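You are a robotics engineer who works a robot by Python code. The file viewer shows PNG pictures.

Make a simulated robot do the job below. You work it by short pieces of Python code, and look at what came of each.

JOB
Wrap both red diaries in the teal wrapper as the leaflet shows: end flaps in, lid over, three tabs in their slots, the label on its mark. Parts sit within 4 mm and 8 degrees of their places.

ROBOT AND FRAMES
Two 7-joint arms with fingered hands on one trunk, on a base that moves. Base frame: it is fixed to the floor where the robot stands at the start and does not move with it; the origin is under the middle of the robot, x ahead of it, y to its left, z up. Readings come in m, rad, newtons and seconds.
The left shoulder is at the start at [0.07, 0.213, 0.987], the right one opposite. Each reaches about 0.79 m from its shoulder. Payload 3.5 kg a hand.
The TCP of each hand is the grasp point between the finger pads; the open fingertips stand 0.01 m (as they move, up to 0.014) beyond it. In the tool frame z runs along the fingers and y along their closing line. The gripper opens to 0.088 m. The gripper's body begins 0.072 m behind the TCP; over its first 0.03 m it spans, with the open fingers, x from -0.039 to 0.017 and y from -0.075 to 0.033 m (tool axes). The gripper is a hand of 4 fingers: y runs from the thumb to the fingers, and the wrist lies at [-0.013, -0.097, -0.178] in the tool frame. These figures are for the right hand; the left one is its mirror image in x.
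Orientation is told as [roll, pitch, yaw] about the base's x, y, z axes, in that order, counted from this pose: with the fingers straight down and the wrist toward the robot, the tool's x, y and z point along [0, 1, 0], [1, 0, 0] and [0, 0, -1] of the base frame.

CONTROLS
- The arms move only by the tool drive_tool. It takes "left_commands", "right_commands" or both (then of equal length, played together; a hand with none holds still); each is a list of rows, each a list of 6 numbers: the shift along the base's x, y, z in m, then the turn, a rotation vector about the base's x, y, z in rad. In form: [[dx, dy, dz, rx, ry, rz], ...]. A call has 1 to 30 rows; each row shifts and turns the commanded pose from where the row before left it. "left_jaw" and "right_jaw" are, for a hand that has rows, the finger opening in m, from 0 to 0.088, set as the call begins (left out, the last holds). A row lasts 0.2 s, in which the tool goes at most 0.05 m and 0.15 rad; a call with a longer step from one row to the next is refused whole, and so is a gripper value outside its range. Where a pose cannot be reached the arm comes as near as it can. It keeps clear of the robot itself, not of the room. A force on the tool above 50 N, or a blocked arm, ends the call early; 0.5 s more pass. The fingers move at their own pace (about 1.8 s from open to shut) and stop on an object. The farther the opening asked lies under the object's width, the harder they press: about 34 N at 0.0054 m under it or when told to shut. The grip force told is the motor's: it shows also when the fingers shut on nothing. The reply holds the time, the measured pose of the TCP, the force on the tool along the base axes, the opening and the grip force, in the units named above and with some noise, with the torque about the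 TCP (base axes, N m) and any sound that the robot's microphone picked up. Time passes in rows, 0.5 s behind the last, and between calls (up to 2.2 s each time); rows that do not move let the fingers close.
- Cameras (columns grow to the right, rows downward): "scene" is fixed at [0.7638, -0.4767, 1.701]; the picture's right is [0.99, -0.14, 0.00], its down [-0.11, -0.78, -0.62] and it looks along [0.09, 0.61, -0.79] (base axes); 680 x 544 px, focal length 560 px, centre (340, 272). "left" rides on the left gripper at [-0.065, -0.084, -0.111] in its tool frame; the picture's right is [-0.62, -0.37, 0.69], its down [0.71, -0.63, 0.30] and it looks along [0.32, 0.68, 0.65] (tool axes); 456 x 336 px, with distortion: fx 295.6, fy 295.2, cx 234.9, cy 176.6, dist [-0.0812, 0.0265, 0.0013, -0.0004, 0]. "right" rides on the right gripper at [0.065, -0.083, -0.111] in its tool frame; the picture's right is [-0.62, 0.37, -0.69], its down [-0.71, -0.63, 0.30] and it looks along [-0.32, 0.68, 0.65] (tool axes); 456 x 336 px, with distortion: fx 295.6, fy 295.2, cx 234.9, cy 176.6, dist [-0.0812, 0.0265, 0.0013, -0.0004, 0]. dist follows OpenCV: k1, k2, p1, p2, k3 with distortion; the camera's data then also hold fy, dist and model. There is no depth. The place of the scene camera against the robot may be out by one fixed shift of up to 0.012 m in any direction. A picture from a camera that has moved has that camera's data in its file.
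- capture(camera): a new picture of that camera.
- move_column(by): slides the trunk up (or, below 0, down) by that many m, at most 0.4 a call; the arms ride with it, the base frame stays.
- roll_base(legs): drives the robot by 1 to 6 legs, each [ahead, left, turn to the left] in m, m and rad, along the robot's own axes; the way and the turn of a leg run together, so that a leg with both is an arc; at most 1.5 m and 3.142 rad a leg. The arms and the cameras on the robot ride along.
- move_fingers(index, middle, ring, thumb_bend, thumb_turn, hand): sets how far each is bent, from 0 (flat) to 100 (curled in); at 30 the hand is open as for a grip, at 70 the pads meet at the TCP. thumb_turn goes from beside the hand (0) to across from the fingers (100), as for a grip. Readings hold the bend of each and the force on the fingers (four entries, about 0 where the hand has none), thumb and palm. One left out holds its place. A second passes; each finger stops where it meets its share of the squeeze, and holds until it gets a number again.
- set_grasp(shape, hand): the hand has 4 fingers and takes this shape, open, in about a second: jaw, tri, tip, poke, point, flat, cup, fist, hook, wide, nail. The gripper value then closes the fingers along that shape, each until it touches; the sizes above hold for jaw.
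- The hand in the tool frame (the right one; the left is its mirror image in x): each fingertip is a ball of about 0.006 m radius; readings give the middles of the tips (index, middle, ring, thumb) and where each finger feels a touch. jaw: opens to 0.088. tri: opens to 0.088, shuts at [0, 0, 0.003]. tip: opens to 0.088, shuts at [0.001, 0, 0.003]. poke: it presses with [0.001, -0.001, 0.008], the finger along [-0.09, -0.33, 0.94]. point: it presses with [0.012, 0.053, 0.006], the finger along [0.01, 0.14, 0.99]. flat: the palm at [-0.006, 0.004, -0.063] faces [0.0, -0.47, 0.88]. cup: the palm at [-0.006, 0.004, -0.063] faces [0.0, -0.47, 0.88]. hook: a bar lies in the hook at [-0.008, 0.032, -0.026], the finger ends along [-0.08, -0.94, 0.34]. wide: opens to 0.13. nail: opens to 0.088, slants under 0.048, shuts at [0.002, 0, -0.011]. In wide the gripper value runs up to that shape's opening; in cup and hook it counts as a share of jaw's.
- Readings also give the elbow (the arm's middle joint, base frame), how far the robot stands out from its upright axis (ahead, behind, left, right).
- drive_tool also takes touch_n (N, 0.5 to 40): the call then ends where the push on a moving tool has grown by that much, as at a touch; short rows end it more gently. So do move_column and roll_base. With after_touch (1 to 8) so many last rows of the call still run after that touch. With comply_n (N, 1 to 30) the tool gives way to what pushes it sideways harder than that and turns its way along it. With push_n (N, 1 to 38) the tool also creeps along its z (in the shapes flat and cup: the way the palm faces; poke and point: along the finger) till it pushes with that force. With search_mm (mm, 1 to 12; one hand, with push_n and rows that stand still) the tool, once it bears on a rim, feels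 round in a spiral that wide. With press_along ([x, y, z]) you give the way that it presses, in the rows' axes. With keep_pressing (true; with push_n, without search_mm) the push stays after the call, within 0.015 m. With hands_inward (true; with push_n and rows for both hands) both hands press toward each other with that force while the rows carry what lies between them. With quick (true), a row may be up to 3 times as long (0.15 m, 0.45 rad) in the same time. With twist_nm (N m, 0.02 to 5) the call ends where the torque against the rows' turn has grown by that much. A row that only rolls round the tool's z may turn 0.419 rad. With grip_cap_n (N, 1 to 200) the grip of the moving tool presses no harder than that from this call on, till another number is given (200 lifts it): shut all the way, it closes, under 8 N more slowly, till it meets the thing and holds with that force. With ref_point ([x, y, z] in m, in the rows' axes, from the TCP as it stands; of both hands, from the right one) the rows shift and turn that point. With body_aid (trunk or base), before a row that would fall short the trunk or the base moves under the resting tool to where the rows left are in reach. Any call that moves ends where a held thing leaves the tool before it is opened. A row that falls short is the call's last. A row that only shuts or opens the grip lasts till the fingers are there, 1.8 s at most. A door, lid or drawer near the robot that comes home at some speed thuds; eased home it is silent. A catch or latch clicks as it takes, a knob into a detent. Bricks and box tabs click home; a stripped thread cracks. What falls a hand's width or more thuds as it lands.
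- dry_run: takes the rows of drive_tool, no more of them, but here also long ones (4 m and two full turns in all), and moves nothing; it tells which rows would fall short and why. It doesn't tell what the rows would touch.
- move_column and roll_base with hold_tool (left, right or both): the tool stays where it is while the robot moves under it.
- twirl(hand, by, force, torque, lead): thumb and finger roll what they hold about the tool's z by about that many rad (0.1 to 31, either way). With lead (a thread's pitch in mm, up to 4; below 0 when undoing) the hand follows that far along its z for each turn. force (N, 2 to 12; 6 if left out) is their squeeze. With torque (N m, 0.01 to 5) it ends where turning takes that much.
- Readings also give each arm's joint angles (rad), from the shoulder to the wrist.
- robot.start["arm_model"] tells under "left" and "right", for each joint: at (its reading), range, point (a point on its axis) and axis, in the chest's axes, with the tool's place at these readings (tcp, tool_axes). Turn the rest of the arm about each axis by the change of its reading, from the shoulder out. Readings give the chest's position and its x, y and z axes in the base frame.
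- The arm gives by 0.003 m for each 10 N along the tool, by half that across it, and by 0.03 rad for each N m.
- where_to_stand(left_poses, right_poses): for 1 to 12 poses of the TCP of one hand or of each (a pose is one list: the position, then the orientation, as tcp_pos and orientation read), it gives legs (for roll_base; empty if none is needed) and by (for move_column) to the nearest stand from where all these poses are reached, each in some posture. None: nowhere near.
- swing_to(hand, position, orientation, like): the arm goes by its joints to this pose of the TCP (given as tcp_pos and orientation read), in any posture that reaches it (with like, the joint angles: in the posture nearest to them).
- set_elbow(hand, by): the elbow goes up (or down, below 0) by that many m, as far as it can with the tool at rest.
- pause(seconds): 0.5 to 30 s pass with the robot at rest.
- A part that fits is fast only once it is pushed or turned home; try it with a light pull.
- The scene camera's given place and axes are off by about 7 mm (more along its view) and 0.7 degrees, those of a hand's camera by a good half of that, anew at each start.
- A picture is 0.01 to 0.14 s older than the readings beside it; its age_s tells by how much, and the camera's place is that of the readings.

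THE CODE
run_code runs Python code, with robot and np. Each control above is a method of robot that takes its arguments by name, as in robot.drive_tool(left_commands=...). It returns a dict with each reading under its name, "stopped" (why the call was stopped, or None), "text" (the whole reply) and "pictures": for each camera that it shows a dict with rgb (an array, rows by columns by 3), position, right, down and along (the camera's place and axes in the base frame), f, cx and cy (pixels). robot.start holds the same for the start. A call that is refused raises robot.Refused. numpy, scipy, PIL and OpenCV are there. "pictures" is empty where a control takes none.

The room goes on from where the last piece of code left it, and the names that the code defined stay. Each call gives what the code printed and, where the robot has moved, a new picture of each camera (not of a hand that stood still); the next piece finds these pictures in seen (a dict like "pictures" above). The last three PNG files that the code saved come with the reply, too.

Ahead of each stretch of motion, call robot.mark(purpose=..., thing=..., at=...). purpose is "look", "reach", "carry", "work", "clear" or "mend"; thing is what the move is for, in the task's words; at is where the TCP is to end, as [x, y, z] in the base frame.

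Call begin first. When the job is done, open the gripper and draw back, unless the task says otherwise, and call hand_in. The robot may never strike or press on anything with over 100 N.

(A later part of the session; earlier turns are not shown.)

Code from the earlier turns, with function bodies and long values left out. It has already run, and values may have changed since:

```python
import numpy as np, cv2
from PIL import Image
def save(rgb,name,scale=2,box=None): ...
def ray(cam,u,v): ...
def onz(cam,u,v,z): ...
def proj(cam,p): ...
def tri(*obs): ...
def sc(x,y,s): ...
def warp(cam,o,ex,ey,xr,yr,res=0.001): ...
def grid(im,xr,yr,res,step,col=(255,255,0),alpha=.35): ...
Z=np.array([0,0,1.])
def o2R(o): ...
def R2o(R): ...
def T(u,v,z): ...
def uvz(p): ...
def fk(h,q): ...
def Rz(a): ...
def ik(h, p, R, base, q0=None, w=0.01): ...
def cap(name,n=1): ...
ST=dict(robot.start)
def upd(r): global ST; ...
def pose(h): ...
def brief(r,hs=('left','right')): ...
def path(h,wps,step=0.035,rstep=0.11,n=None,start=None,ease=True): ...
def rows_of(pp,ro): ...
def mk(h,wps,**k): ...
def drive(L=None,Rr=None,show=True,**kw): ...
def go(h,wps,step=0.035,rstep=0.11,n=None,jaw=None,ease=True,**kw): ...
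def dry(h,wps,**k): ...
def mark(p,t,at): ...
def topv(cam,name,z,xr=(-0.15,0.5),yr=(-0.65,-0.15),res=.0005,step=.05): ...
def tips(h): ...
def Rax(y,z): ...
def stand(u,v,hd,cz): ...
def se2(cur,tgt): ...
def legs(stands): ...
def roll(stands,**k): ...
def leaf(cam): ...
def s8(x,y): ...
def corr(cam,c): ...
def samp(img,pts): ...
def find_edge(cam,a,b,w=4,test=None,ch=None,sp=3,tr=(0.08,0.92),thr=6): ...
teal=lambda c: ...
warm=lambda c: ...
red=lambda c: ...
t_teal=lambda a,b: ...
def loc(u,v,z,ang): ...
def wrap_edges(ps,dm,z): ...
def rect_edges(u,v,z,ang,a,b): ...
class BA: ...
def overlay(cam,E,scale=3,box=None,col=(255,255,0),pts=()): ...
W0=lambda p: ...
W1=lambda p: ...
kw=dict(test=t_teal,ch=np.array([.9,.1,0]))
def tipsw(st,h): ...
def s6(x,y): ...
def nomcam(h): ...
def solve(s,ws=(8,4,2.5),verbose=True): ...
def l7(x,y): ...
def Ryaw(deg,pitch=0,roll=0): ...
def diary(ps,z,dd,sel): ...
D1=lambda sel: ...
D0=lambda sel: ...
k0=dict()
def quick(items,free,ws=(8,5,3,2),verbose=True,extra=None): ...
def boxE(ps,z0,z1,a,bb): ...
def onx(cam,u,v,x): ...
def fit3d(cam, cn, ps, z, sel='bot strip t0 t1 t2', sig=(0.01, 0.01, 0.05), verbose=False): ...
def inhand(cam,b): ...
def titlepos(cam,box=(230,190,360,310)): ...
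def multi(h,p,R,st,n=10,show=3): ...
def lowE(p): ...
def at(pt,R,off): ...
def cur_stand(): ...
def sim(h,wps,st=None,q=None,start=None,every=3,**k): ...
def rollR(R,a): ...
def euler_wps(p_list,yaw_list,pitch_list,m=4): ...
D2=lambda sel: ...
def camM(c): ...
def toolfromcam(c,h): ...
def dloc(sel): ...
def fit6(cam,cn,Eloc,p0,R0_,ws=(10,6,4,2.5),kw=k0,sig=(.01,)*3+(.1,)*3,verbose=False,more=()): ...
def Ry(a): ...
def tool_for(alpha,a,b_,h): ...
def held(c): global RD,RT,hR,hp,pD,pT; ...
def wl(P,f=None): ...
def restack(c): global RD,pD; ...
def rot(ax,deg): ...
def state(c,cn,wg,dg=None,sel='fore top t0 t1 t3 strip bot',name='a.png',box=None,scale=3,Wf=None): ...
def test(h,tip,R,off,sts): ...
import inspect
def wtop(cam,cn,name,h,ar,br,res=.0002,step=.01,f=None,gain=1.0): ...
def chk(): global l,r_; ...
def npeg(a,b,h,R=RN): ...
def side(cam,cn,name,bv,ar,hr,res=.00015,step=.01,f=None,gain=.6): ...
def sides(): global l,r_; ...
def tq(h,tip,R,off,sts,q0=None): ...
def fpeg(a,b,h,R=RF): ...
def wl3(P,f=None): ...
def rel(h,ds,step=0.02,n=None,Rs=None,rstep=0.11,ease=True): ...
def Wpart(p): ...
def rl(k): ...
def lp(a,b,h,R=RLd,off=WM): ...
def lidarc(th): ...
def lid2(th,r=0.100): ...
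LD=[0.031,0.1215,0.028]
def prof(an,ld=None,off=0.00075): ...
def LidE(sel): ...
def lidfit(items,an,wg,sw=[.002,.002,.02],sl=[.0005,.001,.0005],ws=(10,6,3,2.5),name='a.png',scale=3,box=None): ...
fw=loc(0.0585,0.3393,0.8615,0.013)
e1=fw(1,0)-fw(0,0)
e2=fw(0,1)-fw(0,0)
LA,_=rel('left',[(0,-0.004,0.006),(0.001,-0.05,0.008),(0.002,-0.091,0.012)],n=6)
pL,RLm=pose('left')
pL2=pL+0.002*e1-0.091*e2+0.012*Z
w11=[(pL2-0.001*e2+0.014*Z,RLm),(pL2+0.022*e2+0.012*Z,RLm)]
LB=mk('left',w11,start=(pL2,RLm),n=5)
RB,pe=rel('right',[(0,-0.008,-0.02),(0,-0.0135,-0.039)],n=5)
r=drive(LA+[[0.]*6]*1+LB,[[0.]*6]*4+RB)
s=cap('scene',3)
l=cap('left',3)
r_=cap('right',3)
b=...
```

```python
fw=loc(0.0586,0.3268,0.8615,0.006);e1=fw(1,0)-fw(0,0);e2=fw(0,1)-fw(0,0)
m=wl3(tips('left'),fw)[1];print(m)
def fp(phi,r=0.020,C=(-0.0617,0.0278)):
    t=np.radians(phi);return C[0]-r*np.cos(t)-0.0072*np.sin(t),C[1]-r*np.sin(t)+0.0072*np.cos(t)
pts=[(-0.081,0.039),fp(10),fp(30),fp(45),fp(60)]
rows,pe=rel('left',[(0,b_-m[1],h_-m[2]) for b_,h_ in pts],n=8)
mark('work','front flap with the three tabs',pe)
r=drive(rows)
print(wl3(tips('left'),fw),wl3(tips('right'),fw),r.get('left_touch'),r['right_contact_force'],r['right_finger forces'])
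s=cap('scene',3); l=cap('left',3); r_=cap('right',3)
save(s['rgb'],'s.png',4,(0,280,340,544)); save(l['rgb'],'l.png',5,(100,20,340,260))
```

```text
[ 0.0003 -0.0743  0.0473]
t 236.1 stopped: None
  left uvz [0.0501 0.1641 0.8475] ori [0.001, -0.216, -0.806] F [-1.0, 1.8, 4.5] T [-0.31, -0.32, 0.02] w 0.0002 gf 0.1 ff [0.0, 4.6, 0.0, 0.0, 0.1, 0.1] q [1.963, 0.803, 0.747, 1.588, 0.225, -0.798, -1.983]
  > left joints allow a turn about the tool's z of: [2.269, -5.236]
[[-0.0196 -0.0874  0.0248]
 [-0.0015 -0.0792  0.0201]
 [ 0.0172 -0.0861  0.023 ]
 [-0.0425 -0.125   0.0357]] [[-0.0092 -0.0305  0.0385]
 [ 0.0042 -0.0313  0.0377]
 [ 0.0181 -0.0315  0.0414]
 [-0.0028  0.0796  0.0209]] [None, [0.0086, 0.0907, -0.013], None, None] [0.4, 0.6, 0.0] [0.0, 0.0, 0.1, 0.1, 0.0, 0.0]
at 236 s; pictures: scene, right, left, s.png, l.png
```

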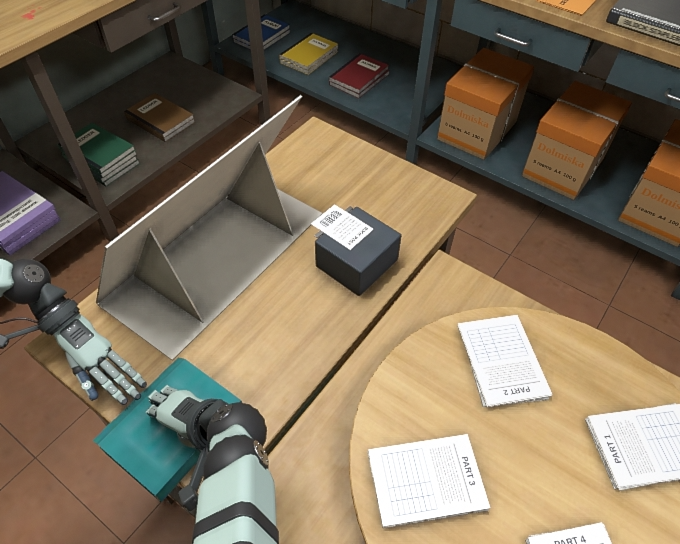

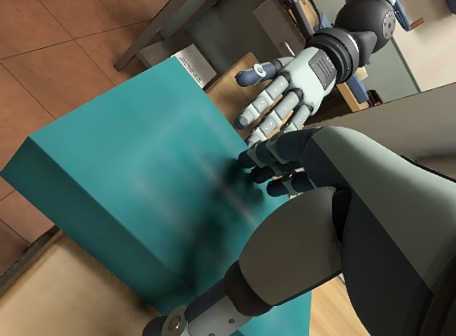

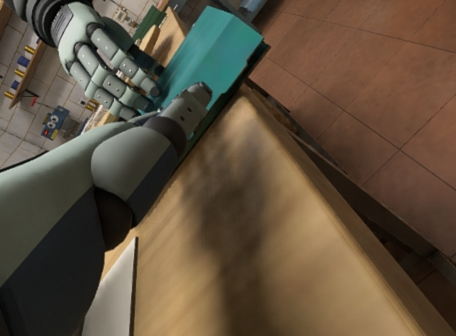

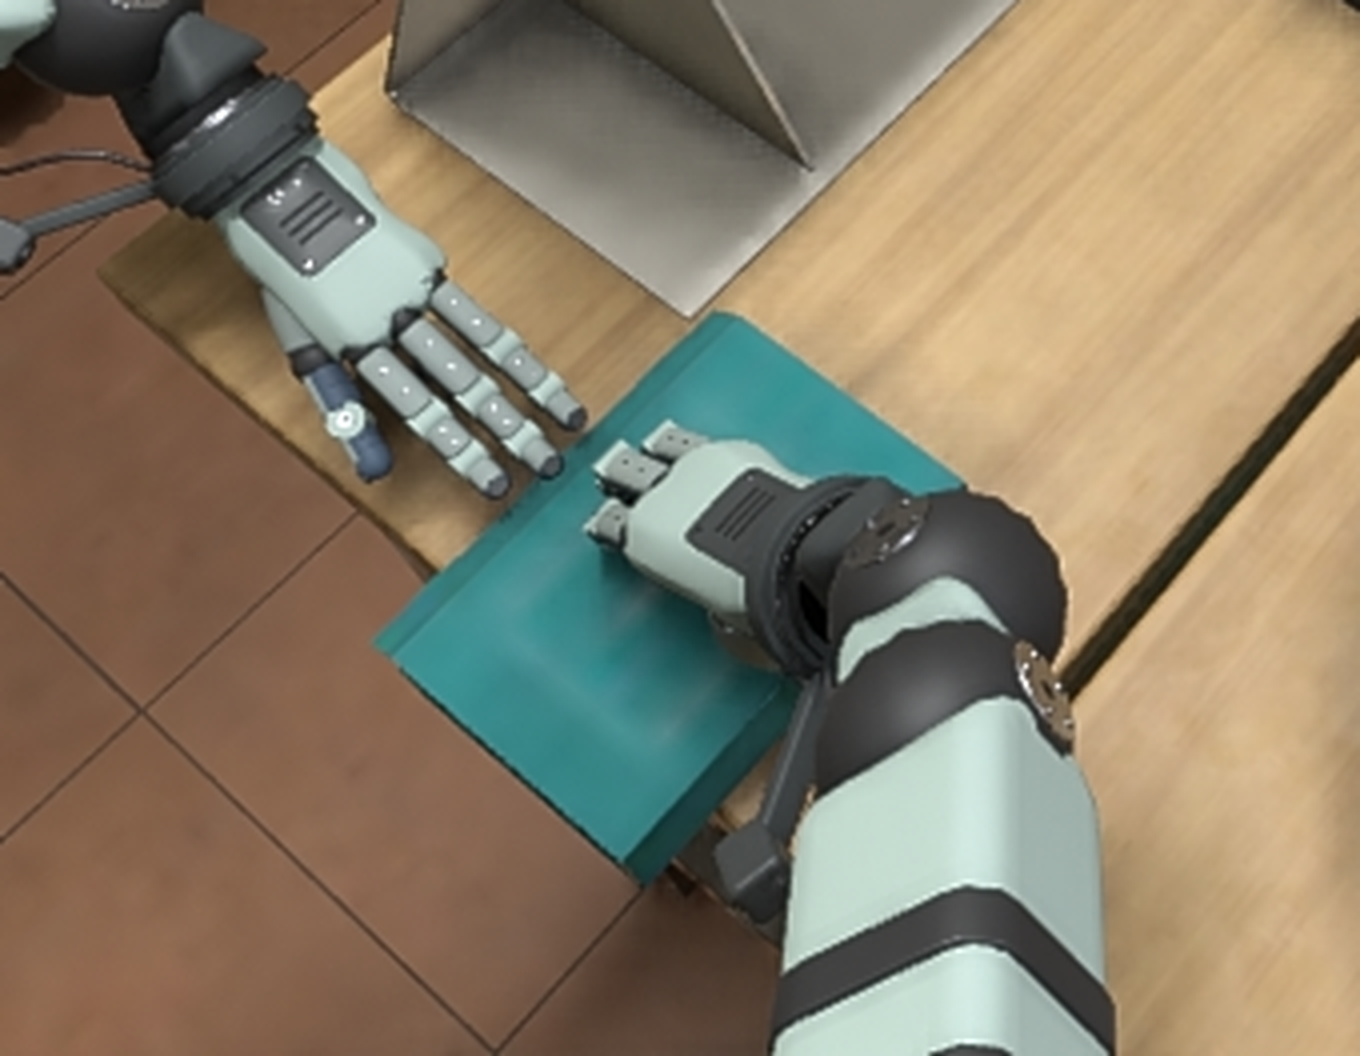

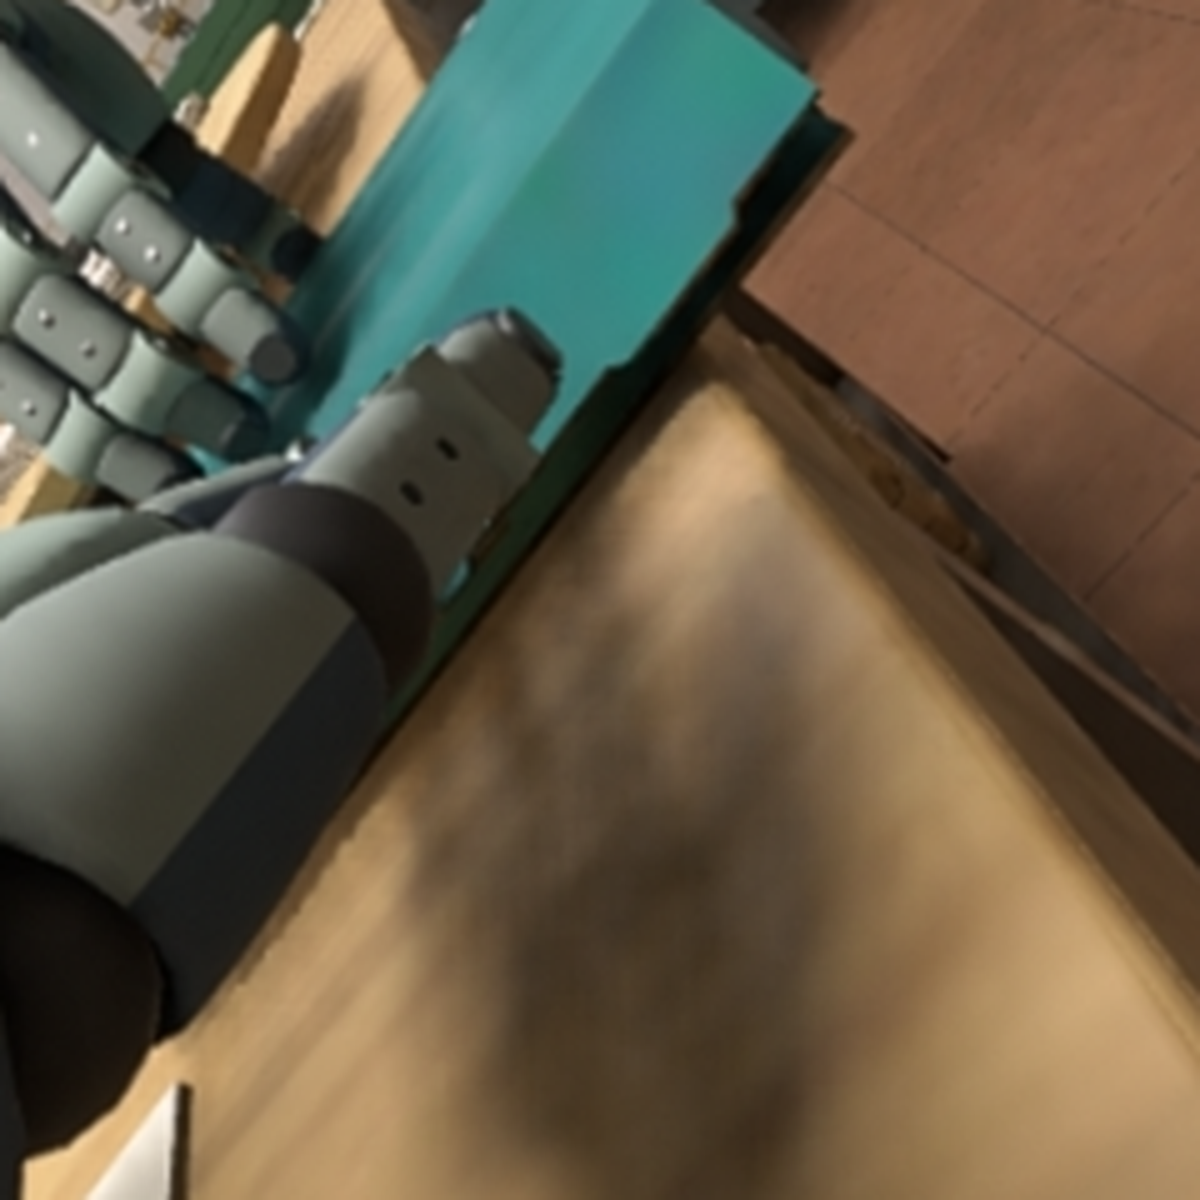

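```python
print(ST['right_bend'],ST['right_fingertips'])
mark('work','teal wrapper',pose('right')[0])
r=upd(robot.move_fingers(thumb_bend=35,hand='right'));brief(r)
print(wl3(tips('left'),fw),wl3(tips('right'),fw),ST['right_bend'],ST['right_fingertips'])
s=cap('scene',3); l=cap('left',3); r_=cap('right',3)
b=lidfit([(s,'S','ln lf pn pf e0 e1 e2 e3 wn',kw),(r_,'R','ln c1 wn c3',kw),(r_,'R','c2',k0),(l,'L','ln pn e0 e1',kw),(l,'L','c3',k0)],[91,181,225],[0.0586,0.3268,0.006],sw=[.002,.003,.02])
Image.fromarray(b.draw([0],4,(40,300,360,544))).save('a.png');Image.fromarray(b.draw([1,2],2,None)).save('b.png');Image.fromarray(b.draw([3,4],6,(130,0,330,200))).save('c.png')
```

```text
[27.0, 26.0, 26.0, 3.0, 98.0] [[0.0045, 0.0552, -0.0004], [-0.0089, 0.0557, 0.0005], [-0.0228, 0.0563, -0.0032], [-0.0002, -0.0563, -0.0022]]
t 237.4 stopped: None
  left uvz [0.0488 0.1646 0.8435] ori [-0.002, -0.208, -0.803] F [-1.1, 1.2, 2.5] T [-0.16, -0.17, -0.01] w 0.0002 gf 0.0 ff [0.0, 2.8, 0.3, 0.0, 0.0, 0.1] q [1.963, 0.799, 0.744, 1.592, 0.23, -0.791, -1.983]
  right uvz [0.0551 0.3509 0.89  ] ori [0.0, -0.174, 2.377] F [0.0, -0.1, -0.5] T [0.0, -0.01, 0.02] w 0.0859 gf 0.0 ff [0.0, 0.1, 0.0, 0.0, 0.1, 0.1] q [1.991, 0.492, 0.89, 1.623, 0.197, -0.59, -1.648]
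[[-0.0207 -0.0866  0.0202]
 [-0.0021 -0.0766  0.0237]
 [ 0.0161 -0.0854  0.0183]
 [-0.0437 -0.124   0.0315]] [[-0.009  -0.0301  0.0385]
 [ 0.0044 -0.031   0.0377]
 [ 0.0183 -0.0311  0.0414]
 [-0.004   0.0699  0.0182]] [27.0, 26.0, 26.0, 33.0, 97.0] [[0.0045, 0.0552, -0.0004], [-0.0089, 0.0557, 0.0005], [-0.0228, 0.0563, -0.0032], [0.001, -0.0469, 0.0022]]
[(60, 0.3), (36, 0.52), (16, 0.6), (9, 0.34), (15, 0.58)]
w1 [0.0585 0.327  0.0004] +- [0.0002 0.0025 0.0033]
an [1.5335 3.1469 3.7475] +- [0.0821 0.0067 0.0188]
ld [0.0306 0.1221 0.0277] +- [0.0005 0.0006 0.0004]
hl [0.0889] +- [0.0002]
zw [0.8599] +- [0.0008]
angles [ 87.9 180.3 214.7] [array([ 0.0595, -0.0008]), array([0.0606, 0.0298]), array([-0.0614,  0.0292]), array([-0.0842,  0.0134])]
at 238 s; pictures: scene, right, a.png, b.png, c.png
```

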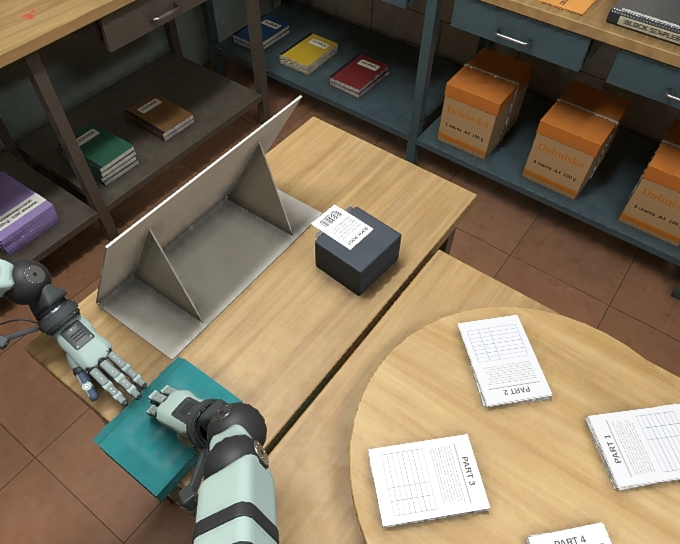

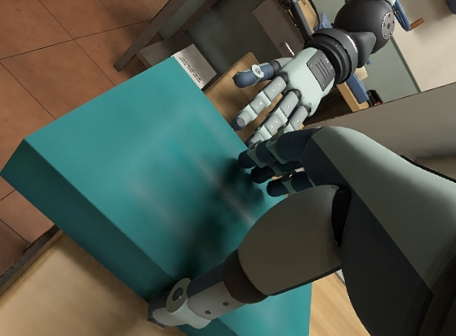

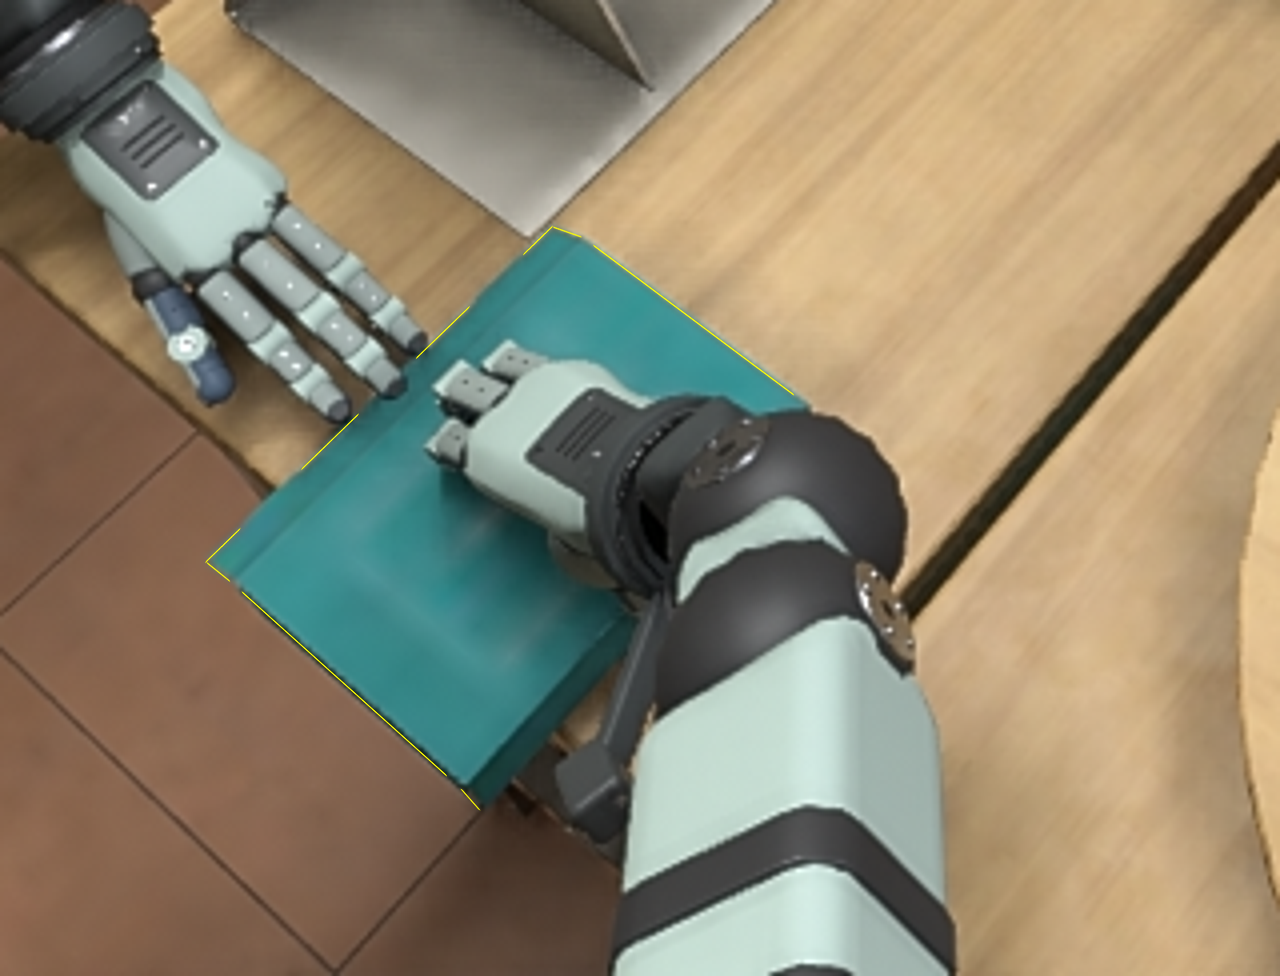

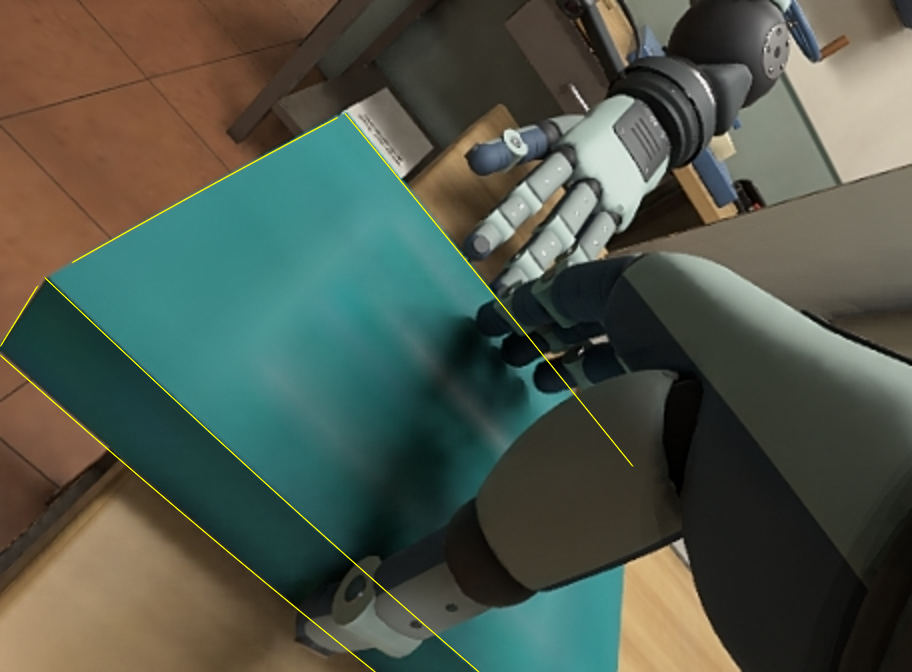

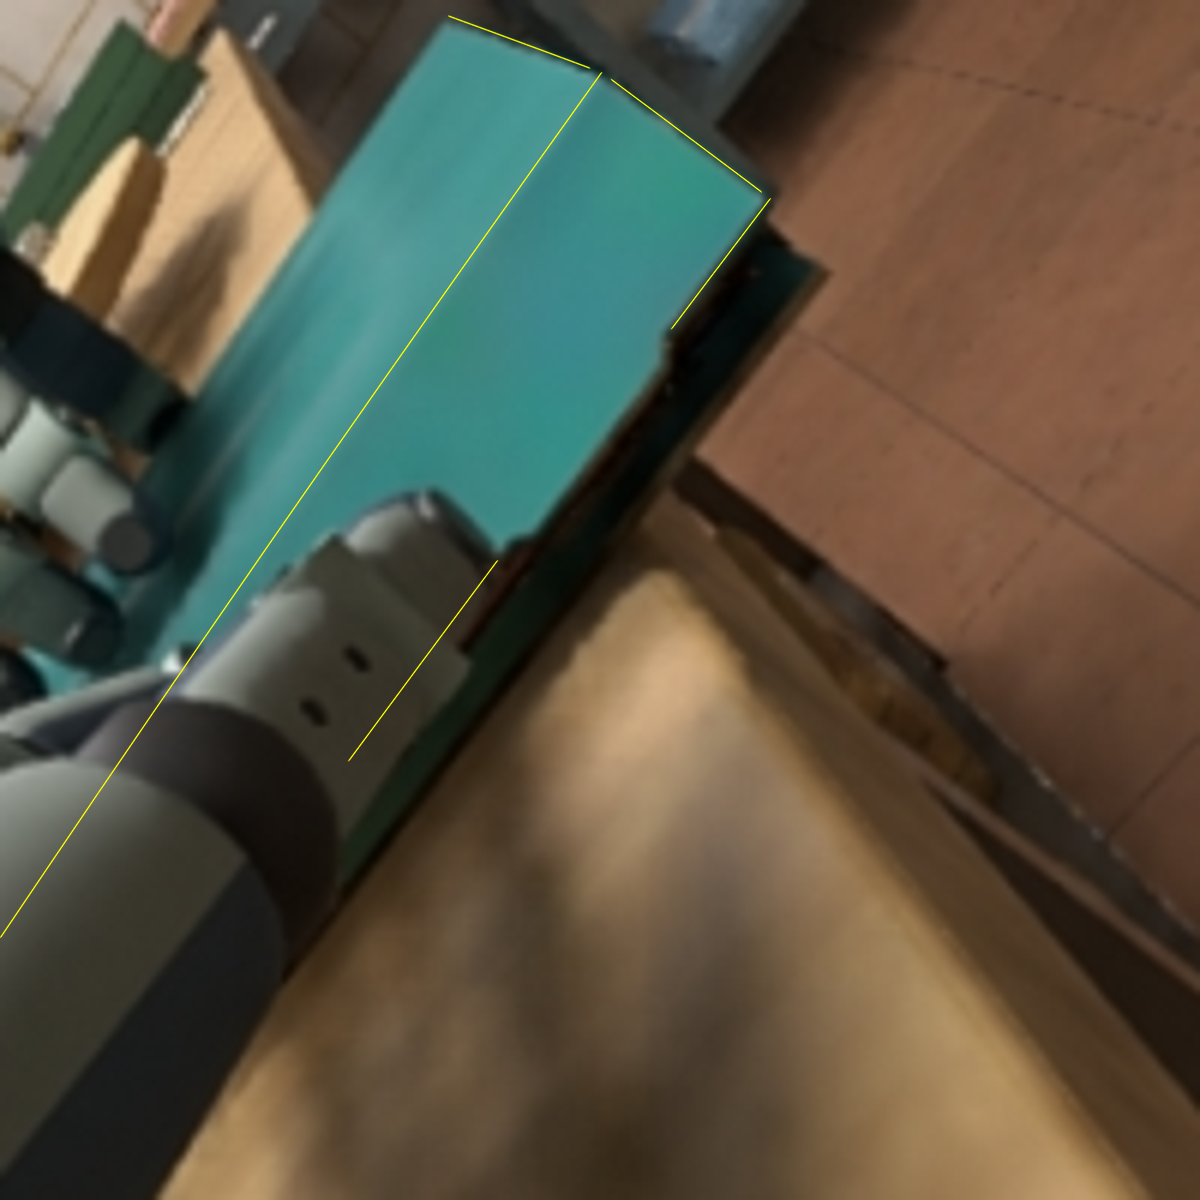

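```python
rows,pe=rel('left',[(0,0.002,-0.004),(0,0.008,-0.0055)],n=5)
mark('work','front flap with the three tabs',pe)
r=drive(rows,touch_n=9)
def fstate(an=[91,181,255]):
    global s,l,r_,b
    print(wl3(tips('left'),fw),wl3(tips('right'),fw),ST.get('left_touch'),ST['right_contact_force'],ST['right_finger forces'])
    s=cap('scene',3); l=cap('left',3); r_=cap('right',3)
    b=lidfit([(s,'S','ln lf wn c3',kw),(r_,'R','ln c1 wn c3',kw),(r_,'R','c2',k0),(l,'L','ln pn sn',kw),(l,'L','c3',k0)],an,[0.0586,0.328,0.003],sw=[.002,.003,.02])
    Image.fromarray(b.draw([0],4,(40,300,360,544))).save('a.png');Image.fromarray(b.draw([3,4],6,(130,0,330,200))).save('b.png')
    save(np.clip(255*(l['rgb']/255.)**.6,0,255),'c.png',10,(190,20,300,130))
fstate()
```

```text
t 239.2 stopped: None
  left uvz [0.0494 0.1715 0.8423] ori [0.002, -0.225, -0.801] F [-5.0, 5.6, 6.7] T [-0.6, -0.69, 0.07] w 0.0002 gf 0.1 ff [0.0, 9.1, 0.0, 0.1, 0.0, 0.0] q [1.941, 0.798, 0.756, 1.593, 0.208, -0.778, -1.974]
  > left joints allow a turn about the tool's z of: [2.269, -5.236]
[[-0.0201 -0.0803  0.0203]
 [-0.0011 -0.0723  0.0167]
 [ 0.0167 -0.0791  0.0185]
 [-0.0432 -0.1178  0.0308]] [[-0.0085 -0.0275  0.0358]
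 [ 0.0049 -0.0283  0.035 ]
 [ 0.0188 -0.0284  0.0387]
 [-0.0047  0.067   0.0163]] [None, [0.0104, 0.0965, -0.0151], None, None] [6.0, -5.1, 1.5] [0.1, 0.0, 0.0, 0.0, 7.9, 0.1]
[(63, 0.26), (34, 0.4), (14, 0.78), (5, 0.37), (19, 0.3)]
w1 [0.0583 0.3283 0.0026] +- [0.0002 0.0025 0.0032]
an [1.5439 3.1555 4.4551] +- [0.0822 0.0065 0.243 ]
ld [0.0307 0.122  0.028 ] +- [0.0005 0.0006 0.0005]
hl [0.089] +- [0.0002]
zw [0.8604] +- [0.0008]
angles [ 88.5 180.8 255.3] [array([ 0.0595, -0.0008]), array([0.0603, 0.0299]), array([-0.0616,  0.0282]), array([-0.0688,  0.0012])]
at 239 s; pictures: scene, right, left, a.png, b.png, c.png
```

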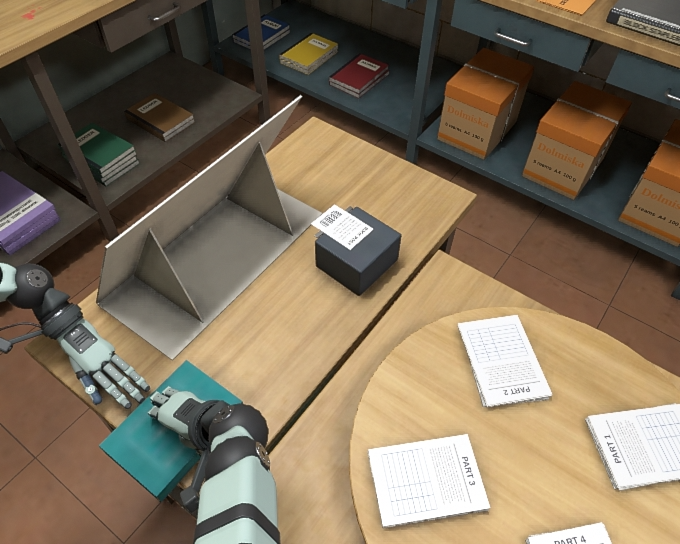

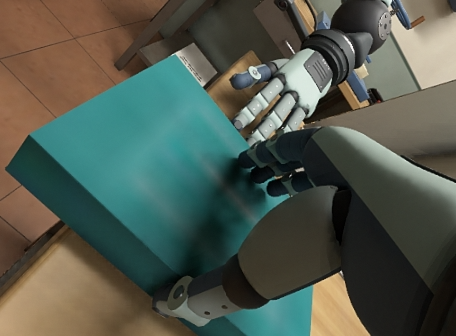

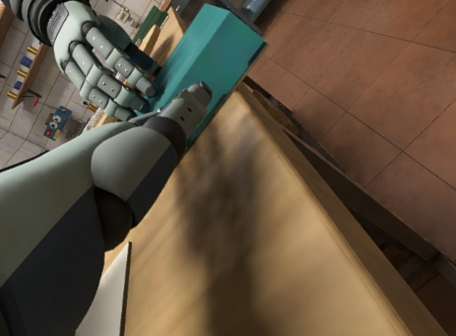

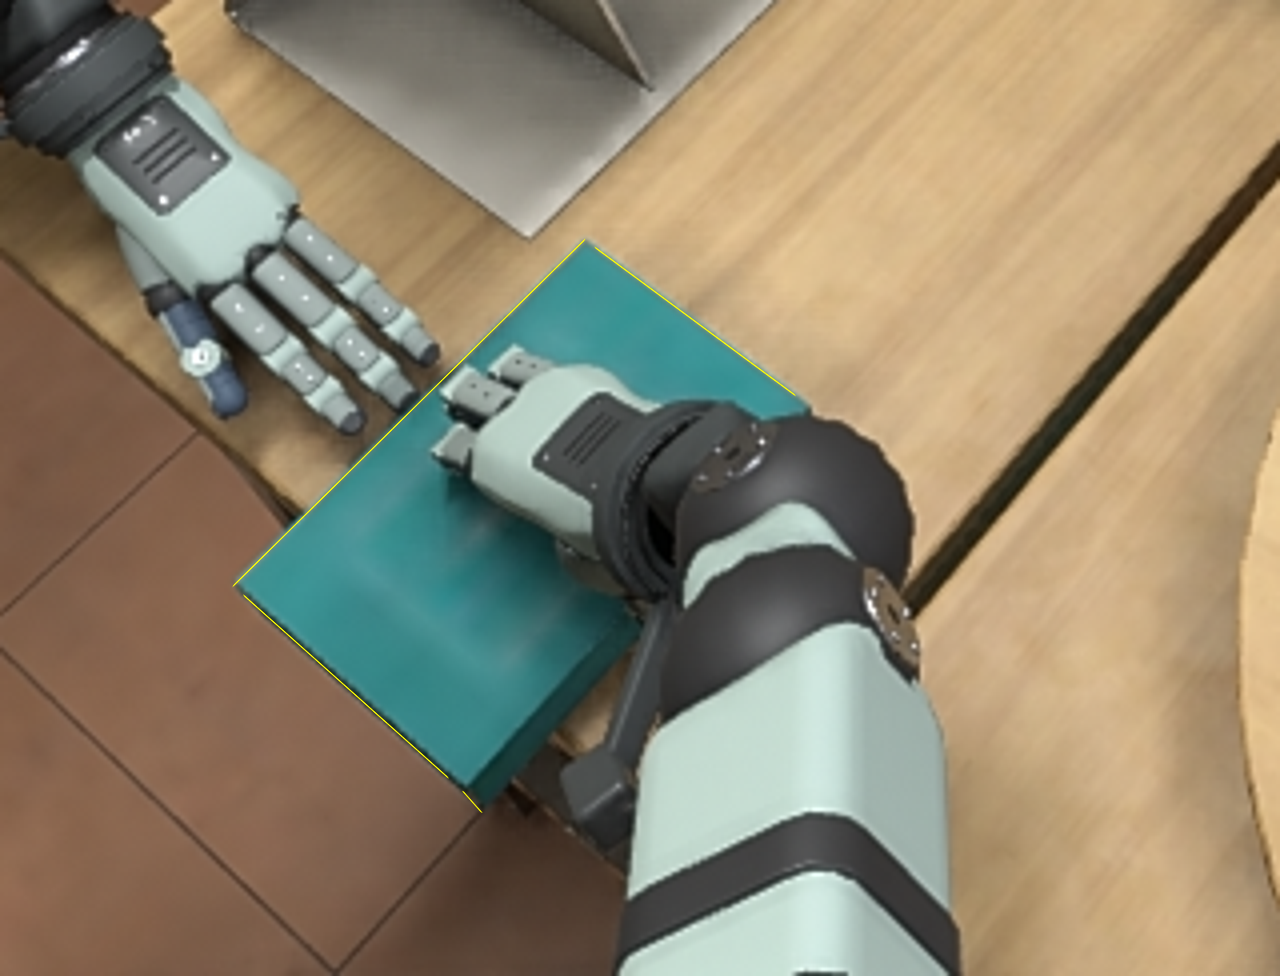

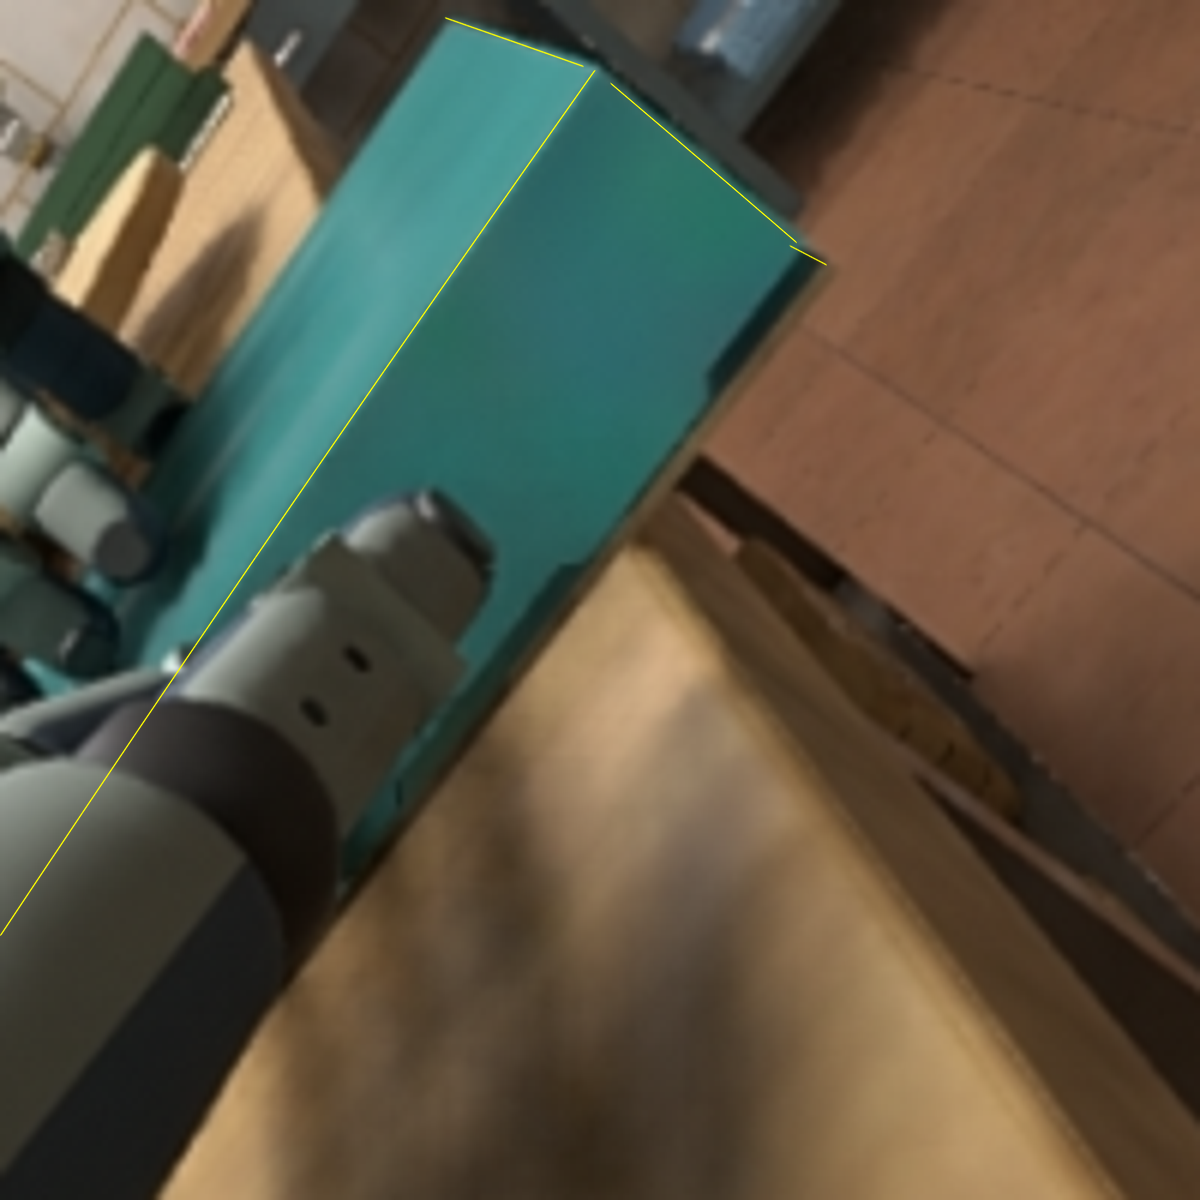

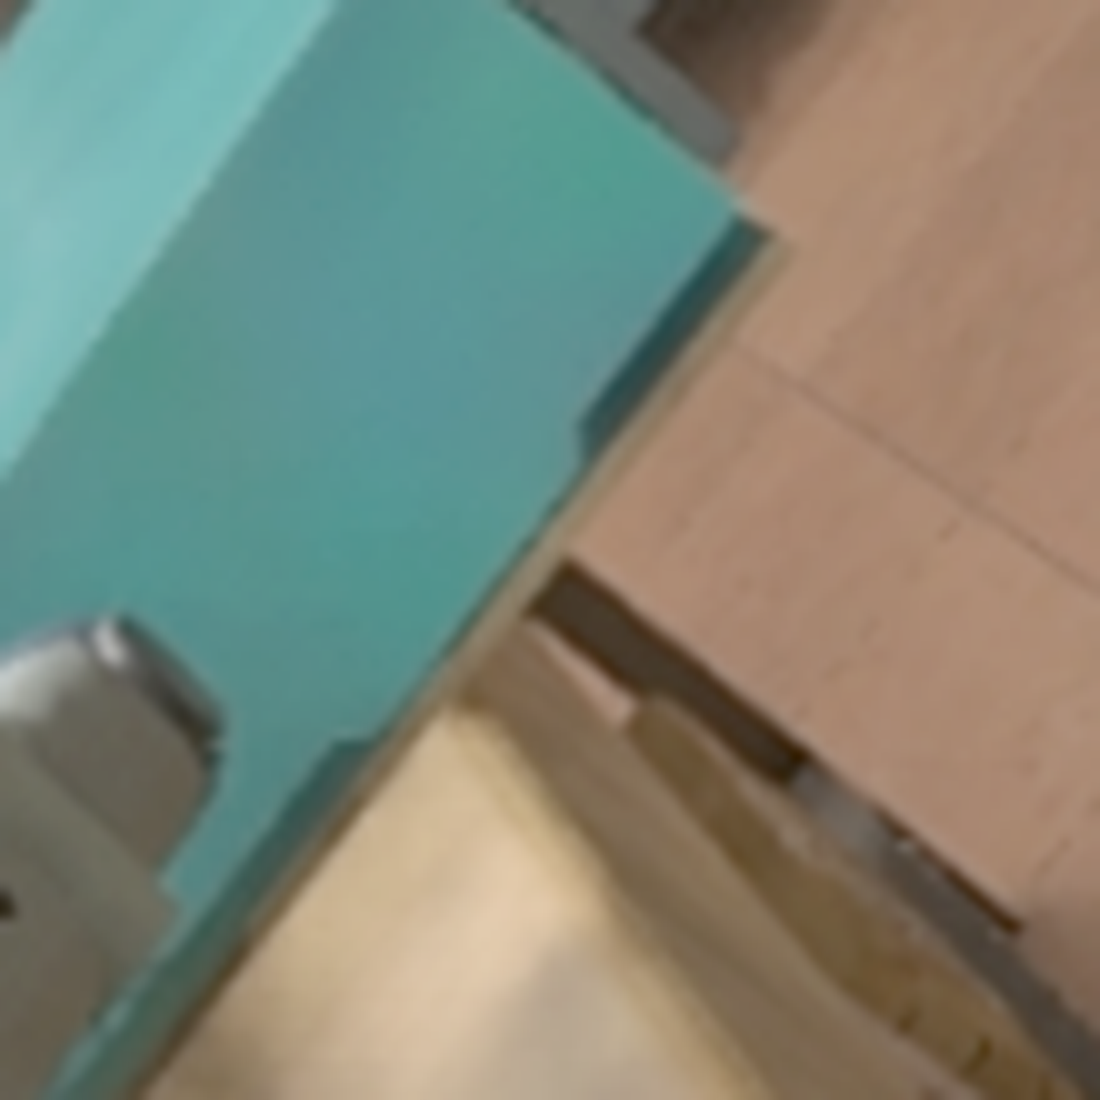

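```python
rows,pe=rel('left',[(0,0.0005,0.003),(0,0.004,0.005)],n=5)
mark('work','front flap with the three tabs',pe)
r=drive(rows,[[0,0,.001,0,0,0],[0,0,.001,0,0,0]],touch_n=9)
fstate([91,180,265])
```

```text
t 240.7 stopped: None
  left uvz [0.0496 0.1755 0.8446] ori [-0.001, -0.216, -0.8] F [-5.5, 4.9, 4.7] T [-0.38, -0.44, 0.05] w 0.0002 gf 0.1 ff [0.0, 8.1, 0.1, 0.0, 0.0, 0.0] q [1.957, 0.791, 0.757, 1.604, 0.218, -0.768, -1.96]
  right uvz [0.0558 0.3524 0.8907] ori [0.002, -0.168, 2.373] F [5.0, -4.5, -0.5] T [-0.04, -0.03, 0.01] w 0.0834 gf 2.9 ff [0.0, 0.1, 0.0, 0.0, 7.0, 0.0] q [1.997, 0.496, 0.89, 1.627, 0.201, -0.592, -1.646]
  > left joints allow a turn about the tool's z of: [2.269, -5.236]
  > right joints allow a turn about the tool's z of: [2.967, -2.269]
[[-0.0197 -0.0759  0.0219]
 [-0.0002 -0.0724  0.0128]
 [ 0.0171 -0.0749  0.02  ]
 [-0.0428 -0.1134  0.0329]] [[-0.008  -0.0288  0.0388]
 [ 0.0053 -0.0296  0.038 ]
 [ 0.0192 -0.0297  0.0417]
 [-0.0042  0.0672  0.0197]] [None, [0.0102, 0.0917, -0.0101], None, None] [5.0, -4.5, -0.5] [0.0, 0.1, 0.0, 0.0, 7.0, 0.0]
[(63, 0.3), (36, 0.45), (14, 0.65), (8, 0.4), (15, 0.88)]
w1 [ 0.0582  0.3283 -0.004 ] +- [0.0002 0.0025 0.0032]
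an [1.5431 3.1465 4.5768] +- [0.082  0.0068 0.2145]
ld [0.0308 0.1208 0.028 ] +- [0.0005 0.0006 0.0005]
hl [0.0888] +- [0.0002]
zw [0.8606] +- [0.0008]
angles [ 88.4 180.3 262.2] [array([ 0.0595, -0.0008]), array([0.0604, 0.03  ]), array([-0.0604,  0.0294]), array([-0.0642,  0.0017])]
at 241 s; pictures: scene, left, a.png, b.png, c.png
```

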